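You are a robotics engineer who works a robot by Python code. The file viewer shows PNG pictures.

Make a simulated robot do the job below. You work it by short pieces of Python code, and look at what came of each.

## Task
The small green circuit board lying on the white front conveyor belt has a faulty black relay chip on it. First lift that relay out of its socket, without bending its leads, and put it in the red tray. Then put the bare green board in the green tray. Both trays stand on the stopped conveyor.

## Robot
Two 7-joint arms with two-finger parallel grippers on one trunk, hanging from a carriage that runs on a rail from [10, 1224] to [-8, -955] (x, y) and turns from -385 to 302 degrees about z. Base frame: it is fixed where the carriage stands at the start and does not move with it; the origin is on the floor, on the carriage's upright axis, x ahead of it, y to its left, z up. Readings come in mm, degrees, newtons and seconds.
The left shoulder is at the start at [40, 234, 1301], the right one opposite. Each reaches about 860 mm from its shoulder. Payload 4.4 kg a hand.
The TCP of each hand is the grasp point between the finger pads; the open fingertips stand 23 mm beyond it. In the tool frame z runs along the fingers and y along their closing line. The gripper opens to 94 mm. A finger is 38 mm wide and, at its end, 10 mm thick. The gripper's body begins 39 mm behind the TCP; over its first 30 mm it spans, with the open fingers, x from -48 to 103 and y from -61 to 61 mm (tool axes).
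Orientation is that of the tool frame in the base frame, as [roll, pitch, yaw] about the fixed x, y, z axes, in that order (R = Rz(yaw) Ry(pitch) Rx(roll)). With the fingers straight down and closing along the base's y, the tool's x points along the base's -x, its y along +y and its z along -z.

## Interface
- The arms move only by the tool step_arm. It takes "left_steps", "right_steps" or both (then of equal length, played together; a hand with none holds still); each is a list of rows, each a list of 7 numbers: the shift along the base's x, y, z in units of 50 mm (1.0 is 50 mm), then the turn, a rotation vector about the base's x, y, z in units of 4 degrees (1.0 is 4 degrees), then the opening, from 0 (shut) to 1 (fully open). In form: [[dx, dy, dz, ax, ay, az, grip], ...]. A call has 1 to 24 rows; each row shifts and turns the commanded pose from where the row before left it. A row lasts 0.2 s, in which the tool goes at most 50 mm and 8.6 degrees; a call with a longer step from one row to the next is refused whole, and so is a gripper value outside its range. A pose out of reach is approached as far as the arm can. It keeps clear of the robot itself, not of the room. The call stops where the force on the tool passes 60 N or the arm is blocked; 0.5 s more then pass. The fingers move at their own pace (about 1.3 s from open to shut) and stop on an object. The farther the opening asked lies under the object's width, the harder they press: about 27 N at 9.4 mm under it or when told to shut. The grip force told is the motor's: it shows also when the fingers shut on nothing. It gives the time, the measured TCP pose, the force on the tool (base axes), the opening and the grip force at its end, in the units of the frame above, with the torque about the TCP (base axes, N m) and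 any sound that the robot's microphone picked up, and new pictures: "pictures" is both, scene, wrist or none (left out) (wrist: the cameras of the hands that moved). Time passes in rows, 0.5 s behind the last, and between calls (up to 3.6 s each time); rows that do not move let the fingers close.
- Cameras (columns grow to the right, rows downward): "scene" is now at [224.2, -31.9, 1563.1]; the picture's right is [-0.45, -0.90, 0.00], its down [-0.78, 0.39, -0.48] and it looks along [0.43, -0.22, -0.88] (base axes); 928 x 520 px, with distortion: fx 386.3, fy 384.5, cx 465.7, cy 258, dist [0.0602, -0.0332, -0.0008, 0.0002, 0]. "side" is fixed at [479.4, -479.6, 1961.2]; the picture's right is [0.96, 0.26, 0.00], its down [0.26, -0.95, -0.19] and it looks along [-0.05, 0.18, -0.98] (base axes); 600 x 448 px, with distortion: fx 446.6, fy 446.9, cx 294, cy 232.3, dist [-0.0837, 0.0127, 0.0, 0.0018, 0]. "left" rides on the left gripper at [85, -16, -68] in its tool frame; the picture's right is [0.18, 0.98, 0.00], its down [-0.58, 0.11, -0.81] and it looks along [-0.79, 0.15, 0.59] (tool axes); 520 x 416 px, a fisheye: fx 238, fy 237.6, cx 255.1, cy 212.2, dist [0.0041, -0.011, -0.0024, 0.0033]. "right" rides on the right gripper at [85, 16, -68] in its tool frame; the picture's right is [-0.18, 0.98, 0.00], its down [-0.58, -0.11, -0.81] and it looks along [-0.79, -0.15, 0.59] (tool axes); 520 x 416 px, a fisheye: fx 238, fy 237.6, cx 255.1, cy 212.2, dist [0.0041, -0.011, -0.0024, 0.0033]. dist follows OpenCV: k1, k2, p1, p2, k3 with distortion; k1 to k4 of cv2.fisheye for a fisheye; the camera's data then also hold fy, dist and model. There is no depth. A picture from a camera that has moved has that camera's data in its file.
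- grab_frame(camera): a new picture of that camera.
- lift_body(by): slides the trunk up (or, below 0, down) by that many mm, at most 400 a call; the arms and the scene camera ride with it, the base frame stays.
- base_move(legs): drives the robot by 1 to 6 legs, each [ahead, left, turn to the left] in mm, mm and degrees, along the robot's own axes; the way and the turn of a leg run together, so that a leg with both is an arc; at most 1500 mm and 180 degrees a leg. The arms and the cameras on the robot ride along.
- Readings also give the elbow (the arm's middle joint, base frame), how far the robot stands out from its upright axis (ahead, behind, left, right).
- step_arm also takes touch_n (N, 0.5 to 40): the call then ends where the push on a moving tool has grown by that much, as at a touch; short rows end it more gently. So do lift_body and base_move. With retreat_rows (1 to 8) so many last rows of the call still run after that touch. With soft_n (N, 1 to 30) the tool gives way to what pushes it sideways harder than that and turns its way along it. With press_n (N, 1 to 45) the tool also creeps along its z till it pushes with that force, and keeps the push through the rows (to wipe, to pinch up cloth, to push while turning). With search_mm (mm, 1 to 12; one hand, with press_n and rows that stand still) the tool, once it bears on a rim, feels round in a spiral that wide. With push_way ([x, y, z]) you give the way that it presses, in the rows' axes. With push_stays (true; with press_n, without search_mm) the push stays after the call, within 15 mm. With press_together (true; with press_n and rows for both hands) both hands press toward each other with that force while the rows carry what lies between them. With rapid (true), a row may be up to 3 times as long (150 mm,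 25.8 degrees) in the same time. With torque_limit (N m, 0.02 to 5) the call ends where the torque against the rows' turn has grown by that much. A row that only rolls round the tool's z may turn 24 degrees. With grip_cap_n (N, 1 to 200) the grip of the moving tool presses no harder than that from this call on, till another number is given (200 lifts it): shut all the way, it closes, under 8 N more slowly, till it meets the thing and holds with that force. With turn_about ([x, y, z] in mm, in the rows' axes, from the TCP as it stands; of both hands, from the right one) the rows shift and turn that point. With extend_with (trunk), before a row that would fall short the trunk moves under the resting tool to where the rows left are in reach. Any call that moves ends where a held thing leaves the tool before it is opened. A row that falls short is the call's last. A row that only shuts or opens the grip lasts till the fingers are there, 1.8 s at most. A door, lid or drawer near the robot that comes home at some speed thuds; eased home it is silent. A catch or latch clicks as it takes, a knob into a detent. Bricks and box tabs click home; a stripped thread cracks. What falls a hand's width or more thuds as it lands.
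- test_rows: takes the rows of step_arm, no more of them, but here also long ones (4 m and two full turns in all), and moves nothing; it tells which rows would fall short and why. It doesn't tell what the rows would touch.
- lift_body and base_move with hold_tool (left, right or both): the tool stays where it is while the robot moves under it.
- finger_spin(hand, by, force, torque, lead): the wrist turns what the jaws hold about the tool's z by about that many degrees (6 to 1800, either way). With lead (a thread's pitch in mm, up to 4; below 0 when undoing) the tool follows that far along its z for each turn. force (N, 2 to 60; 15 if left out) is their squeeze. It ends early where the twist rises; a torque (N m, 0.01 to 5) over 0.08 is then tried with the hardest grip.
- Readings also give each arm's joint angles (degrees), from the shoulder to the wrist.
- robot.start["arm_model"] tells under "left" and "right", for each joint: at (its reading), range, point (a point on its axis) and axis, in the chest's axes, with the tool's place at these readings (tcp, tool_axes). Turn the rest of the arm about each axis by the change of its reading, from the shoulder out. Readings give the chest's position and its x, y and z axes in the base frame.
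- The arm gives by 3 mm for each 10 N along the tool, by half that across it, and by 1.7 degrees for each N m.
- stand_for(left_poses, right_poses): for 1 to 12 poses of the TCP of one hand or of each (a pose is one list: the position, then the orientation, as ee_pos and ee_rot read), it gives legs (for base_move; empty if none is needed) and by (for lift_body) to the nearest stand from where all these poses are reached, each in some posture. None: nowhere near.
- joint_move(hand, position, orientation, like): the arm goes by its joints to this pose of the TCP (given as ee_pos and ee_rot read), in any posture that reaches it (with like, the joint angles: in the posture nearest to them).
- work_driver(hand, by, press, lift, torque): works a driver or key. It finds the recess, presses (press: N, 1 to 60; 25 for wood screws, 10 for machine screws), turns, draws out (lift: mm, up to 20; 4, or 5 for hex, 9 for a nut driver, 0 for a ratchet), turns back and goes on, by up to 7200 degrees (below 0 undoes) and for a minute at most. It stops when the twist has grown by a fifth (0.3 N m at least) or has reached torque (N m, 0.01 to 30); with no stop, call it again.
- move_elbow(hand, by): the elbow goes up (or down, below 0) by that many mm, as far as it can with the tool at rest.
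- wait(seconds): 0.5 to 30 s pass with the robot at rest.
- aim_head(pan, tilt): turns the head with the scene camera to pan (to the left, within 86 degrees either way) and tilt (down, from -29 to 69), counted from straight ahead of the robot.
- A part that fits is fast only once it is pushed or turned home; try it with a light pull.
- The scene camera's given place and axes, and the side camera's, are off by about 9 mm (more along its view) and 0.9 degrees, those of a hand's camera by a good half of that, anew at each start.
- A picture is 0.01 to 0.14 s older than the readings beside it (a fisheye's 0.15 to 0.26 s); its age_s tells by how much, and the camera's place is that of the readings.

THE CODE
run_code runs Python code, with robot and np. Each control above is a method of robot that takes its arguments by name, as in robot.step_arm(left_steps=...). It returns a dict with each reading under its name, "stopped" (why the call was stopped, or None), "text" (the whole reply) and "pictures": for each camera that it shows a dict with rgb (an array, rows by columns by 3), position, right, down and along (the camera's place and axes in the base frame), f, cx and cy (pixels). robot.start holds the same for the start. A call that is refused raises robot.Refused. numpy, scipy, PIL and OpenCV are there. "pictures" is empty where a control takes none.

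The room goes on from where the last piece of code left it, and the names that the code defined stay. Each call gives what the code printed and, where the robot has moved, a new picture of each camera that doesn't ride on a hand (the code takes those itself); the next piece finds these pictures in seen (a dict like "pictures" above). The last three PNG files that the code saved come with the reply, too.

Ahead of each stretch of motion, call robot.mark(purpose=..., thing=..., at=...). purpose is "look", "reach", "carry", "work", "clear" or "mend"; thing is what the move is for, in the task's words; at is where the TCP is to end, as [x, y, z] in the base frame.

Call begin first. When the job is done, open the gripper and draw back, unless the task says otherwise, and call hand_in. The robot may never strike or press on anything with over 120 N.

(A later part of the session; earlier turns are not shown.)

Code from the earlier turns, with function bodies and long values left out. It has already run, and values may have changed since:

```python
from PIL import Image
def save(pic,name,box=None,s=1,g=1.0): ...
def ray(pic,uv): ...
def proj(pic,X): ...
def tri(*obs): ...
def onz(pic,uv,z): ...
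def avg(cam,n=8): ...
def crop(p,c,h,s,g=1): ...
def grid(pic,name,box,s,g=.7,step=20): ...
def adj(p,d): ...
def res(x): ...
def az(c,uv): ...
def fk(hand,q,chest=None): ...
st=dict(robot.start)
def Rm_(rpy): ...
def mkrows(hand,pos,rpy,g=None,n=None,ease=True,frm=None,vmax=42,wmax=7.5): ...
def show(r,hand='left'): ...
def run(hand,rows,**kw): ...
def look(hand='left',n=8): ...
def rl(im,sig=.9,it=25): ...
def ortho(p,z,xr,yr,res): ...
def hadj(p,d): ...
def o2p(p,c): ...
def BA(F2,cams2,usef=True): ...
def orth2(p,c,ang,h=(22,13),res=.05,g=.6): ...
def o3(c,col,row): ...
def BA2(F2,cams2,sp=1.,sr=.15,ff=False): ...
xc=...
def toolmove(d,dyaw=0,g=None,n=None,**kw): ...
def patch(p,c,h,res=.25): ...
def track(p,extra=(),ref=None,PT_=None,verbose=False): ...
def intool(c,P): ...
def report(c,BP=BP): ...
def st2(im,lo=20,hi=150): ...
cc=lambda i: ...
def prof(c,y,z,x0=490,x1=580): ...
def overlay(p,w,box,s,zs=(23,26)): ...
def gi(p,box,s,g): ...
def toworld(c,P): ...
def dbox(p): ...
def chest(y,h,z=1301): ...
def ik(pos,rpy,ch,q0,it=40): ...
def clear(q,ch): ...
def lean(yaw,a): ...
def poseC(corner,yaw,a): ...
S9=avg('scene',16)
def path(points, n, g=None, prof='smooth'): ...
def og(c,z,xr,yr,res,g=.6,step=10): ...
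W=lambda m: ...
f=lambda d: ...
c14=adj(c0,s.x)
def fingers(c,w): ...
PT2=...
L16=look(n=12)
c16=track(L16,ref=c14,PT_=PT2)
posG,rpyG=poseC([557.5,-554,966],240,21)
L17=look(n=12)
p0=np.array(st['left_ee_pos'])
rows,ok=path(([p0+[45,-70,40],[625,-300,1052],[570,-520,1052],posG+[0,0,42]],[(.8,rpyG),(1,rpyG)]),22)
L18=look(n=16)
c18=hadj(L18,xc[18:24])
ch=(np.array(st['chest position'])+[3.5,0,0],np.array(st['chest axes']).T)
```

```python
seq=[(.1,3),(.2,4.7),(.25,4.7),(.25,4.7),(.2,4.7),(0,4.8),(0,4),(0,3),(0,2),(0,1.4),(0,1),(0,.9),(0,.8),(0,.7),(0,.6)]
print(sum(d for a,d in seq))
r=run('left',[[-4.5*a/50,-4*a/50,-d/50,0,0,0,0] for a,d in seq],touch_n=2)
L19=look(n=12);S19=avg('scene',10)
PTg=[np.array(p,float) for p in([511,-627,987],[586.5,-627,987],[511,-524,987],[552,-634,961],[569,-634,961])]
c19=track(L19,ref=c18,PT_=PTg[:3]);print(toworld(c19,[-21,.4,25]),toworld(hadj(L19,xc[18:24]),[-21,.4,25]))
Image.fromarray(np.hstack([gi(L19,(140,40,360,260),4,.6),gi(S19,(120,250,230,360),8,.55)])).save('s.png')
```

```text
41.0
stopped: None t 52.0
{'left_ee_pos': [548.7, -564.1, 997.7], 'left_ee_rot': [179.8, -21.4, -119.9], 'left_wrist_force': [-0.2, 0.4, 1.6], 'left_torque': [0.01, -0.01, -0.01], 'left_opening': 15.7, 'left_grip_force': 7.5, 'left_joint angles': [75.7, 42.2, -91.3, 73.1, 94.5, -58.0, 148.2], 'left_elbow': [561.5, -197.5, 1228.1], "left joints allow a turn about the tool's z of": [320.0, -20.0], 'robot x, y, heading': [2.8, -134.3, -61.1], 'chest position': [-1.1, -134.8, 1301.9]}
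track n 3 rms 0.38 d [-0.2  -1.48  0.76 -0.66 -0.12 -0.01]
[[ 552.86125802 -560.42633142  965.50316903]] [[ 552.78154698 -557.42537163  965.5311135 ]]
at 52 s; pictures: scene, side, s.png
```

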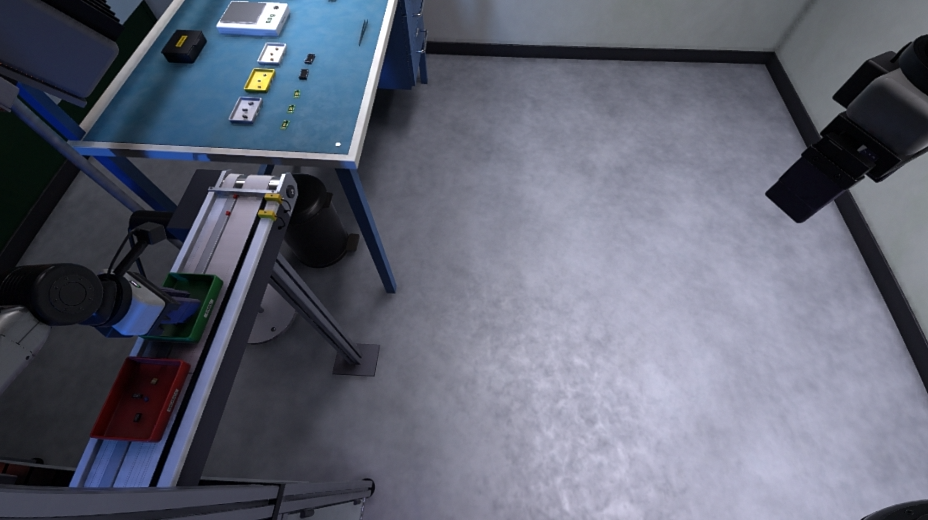

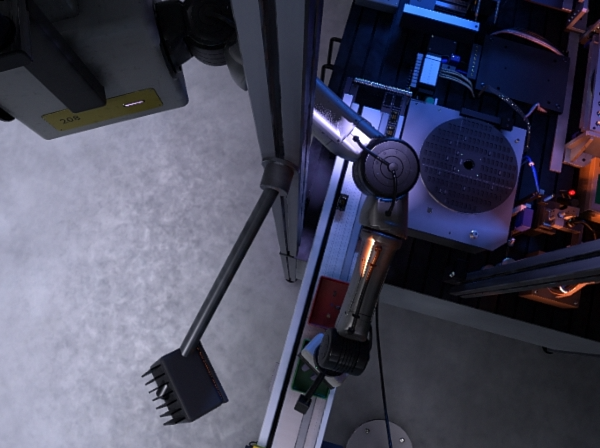

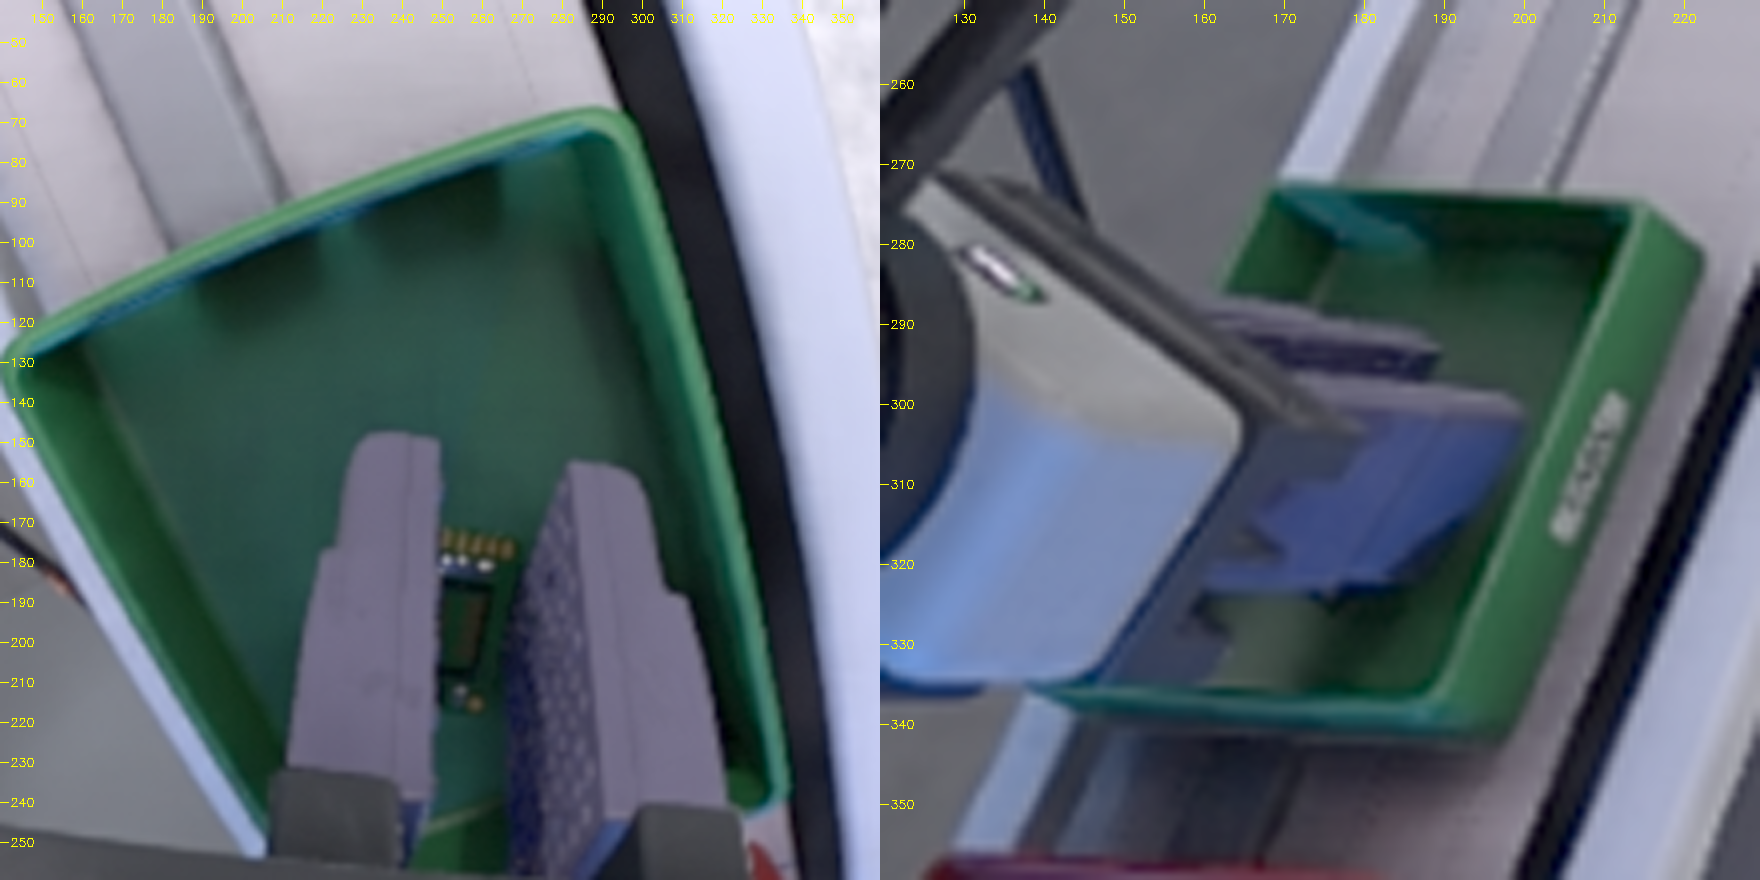

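```python
robot.mark(purpose='clear',thing='bare green board',at=[565,-510,1130])
r=run('left',[[0,0,0,0,0,0,.235]])
if st['left_opening']>19:
    p0=np.array(st['left_ee_pos'])
    rows,ok=path(([p0+[0,0,70],p0+[0,0,105],[565,-510,1130]],[(1,st['left_ee_rot'])]),10)
    z=np.cumsum(np.array(rows)[:,2])*50
    for q,zz in zip(rows,np.r_[0,z[:-1]]): q[6]=.235 if zz<45 else min(1.,.235+(zz-45)/70)
    print(np.round(p0+50*np.cumsum(np.array(rows)[:,:3],0)).tolist(),[round(q[6],2) for q in rows])
    if ok:r=run('left',rows)
L20=look(n=12);S20=avg('scene',16);D20=avg('side',8)
grid(L20,'l.png',(0,0,520,416),2,g=.6)
Image.fromarray(np.hstack([gi(S9,(80,260,230,450),5,.55),gi(S20,(80,260,230,450),5,.55)])).save('s.png')
```

```text
stopped: None t 52.8
{'left_ee_pos': [548.6, -564.3, 997.5], 'left_ee_rot': [179.8, -21.4, -119.9], 'left_wrist_force': [-0.4, 0.0, 2.3], 'left_mean force': [-0.64, 0.6, 2.23], 'left_torque': [0.03, -0.02, 0.02], 'left_opening': 22.2, 'left_grip_force': 0.0, 'left_joint angles': [75.7, 42.2, -91.3, 73.1, 94.5, -58.0, 148.3], 'left_elbow': [561.5, -197.5, 1228.1], "left joints allow a turn about the tool's z of": [320.0, -20.0], 'robot x, y, heading': [2.8, -134.3, -61.1], 'chest position': [-1.1, -134.8, 1301.9]}
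max step 22.2 0.0 clear [ 57.  71.  78. 134.] q [ 87.  54. -89.  88.  98. -70. 153.] elbow [ 594. -132. 1289.]
every row is in reach
[[549.0, -564.0, 1002.0], [549.0, -564.0, 1013.0], [549.0, -564.0, 1031.0], [549.0, -563.0, 1053.0], [550.0, -559.0, 1075.0], [553.0, -551.0, 1095.0], [557.0, -537.0, 1112.0], [561.0, -523.0, 1123.0], [564.0, -514.0, 1128.0], [565.0, -510.0, 1130.0]] [0.23, 0.23, 0.23, 0.23, np.float64(0.39), np.float64(0.7), np.float64(0.99), 1.0, 1.0, 1.0]
stopped: None t 55.1
{'left_ee_pos': [565.4, -510.5, 1129.3], 'left_ee_rot': [179.9, -21.1, -120.0], 'left_wrist_force': [-0.7, 0.6, 0.0], 'left_torque': [0.0, 0.01, 0.01], 'left_opening': 94.0, 'left_grip_force': 0.0, 'left_joint angles': [86.5, 53.6, -88.1, 87.5, 97.4, -70.0, 153.1], 'left_elbow': [591.2, -134.1, 1291.1], "left joints allow a turn about the tool's z of": [320.0, -20.0], 'robot x, y, heading': [2.8, -134.3, -61.1], 'chest position': [-1.2, -134.7, 1301.4]}
at 55 s; pictures: scene, side, l.png, s.png
```

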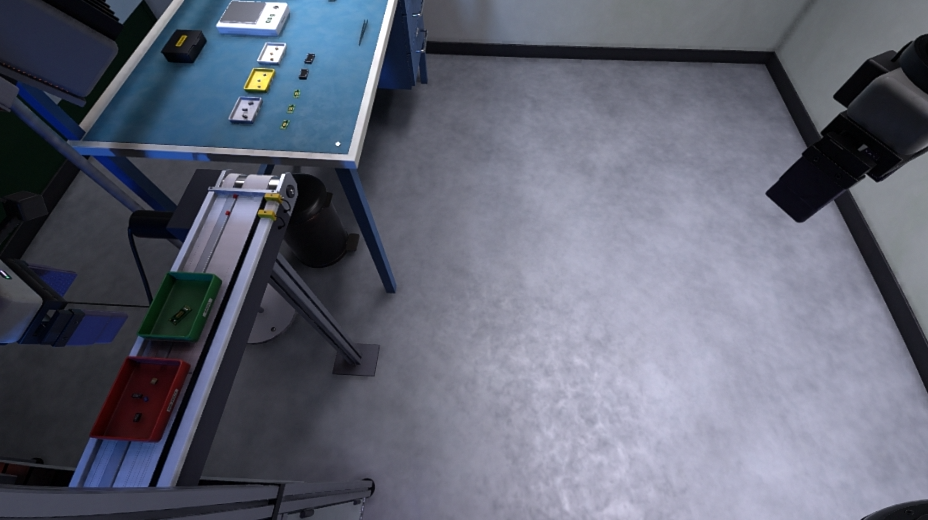

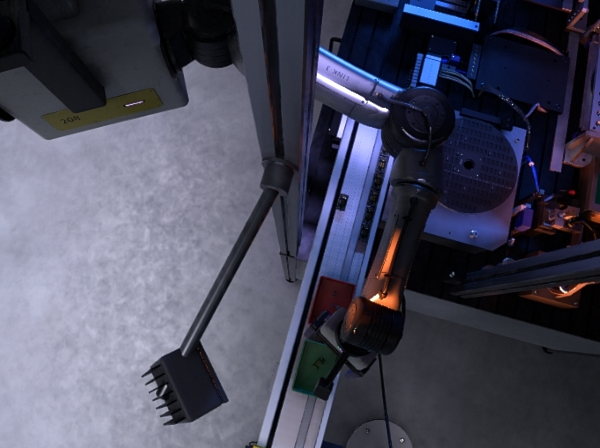

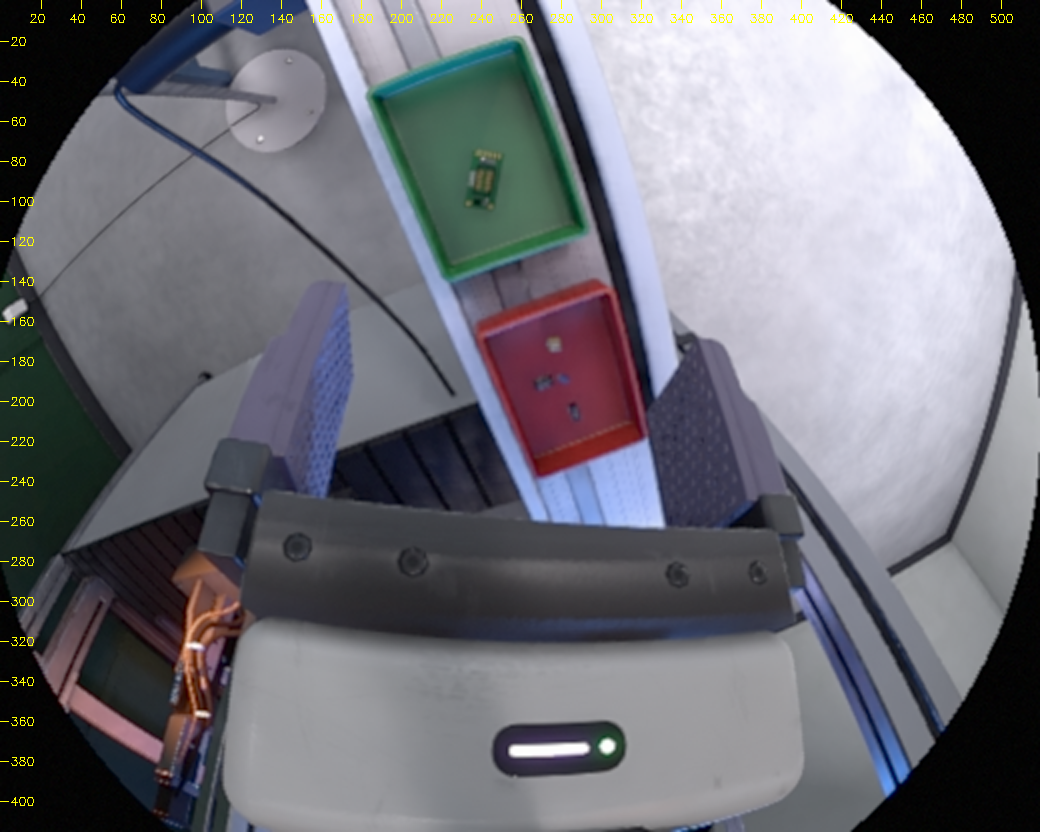

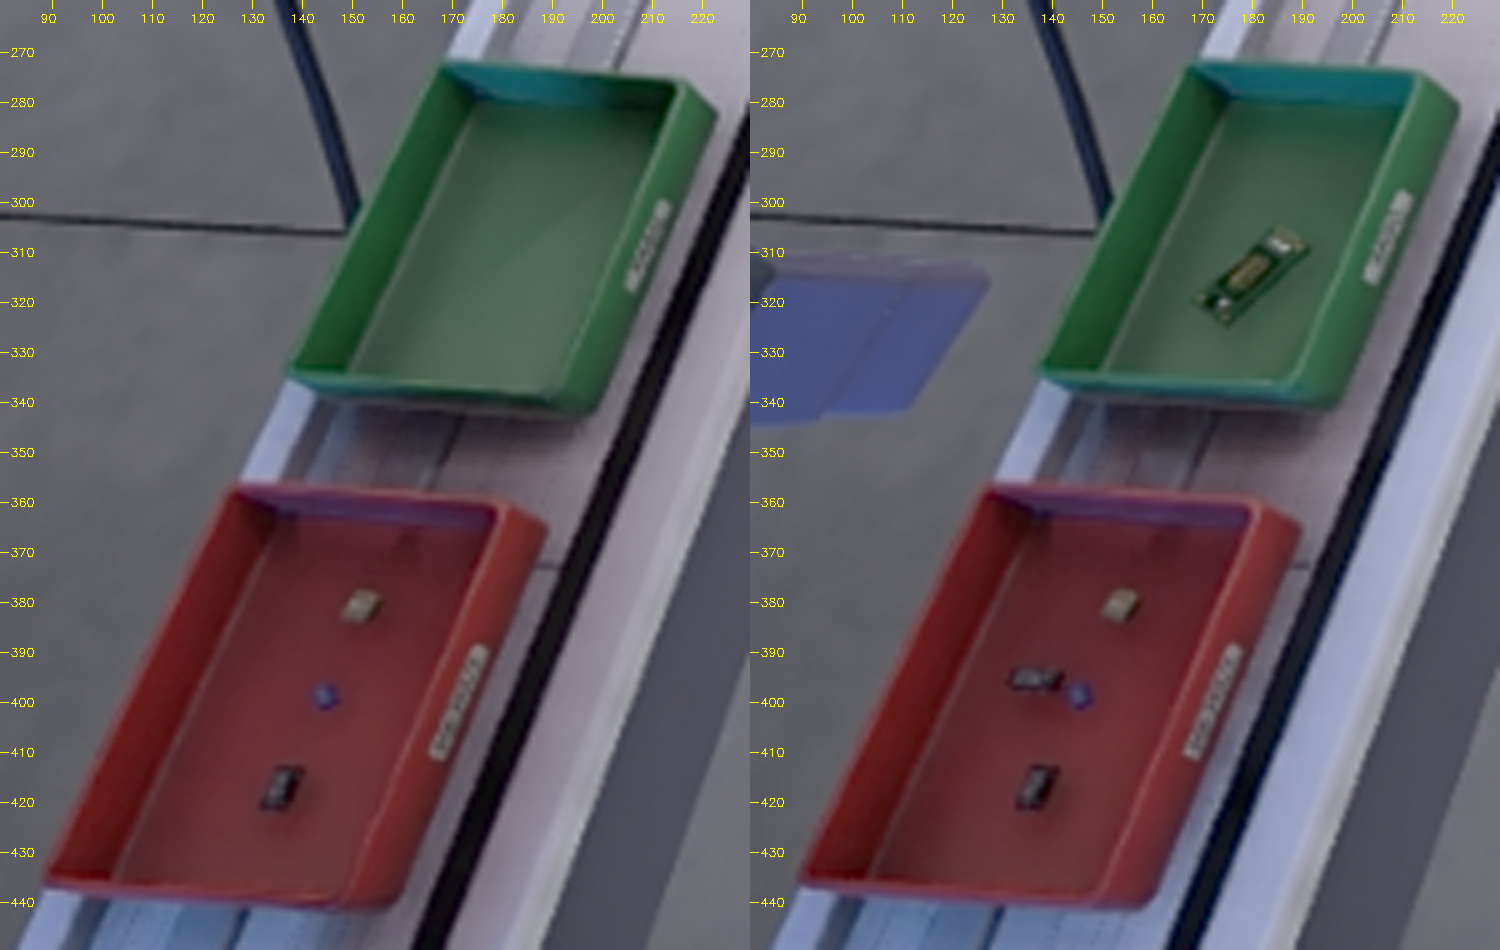

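Request:
hand_in()

```text
Handed in.
```

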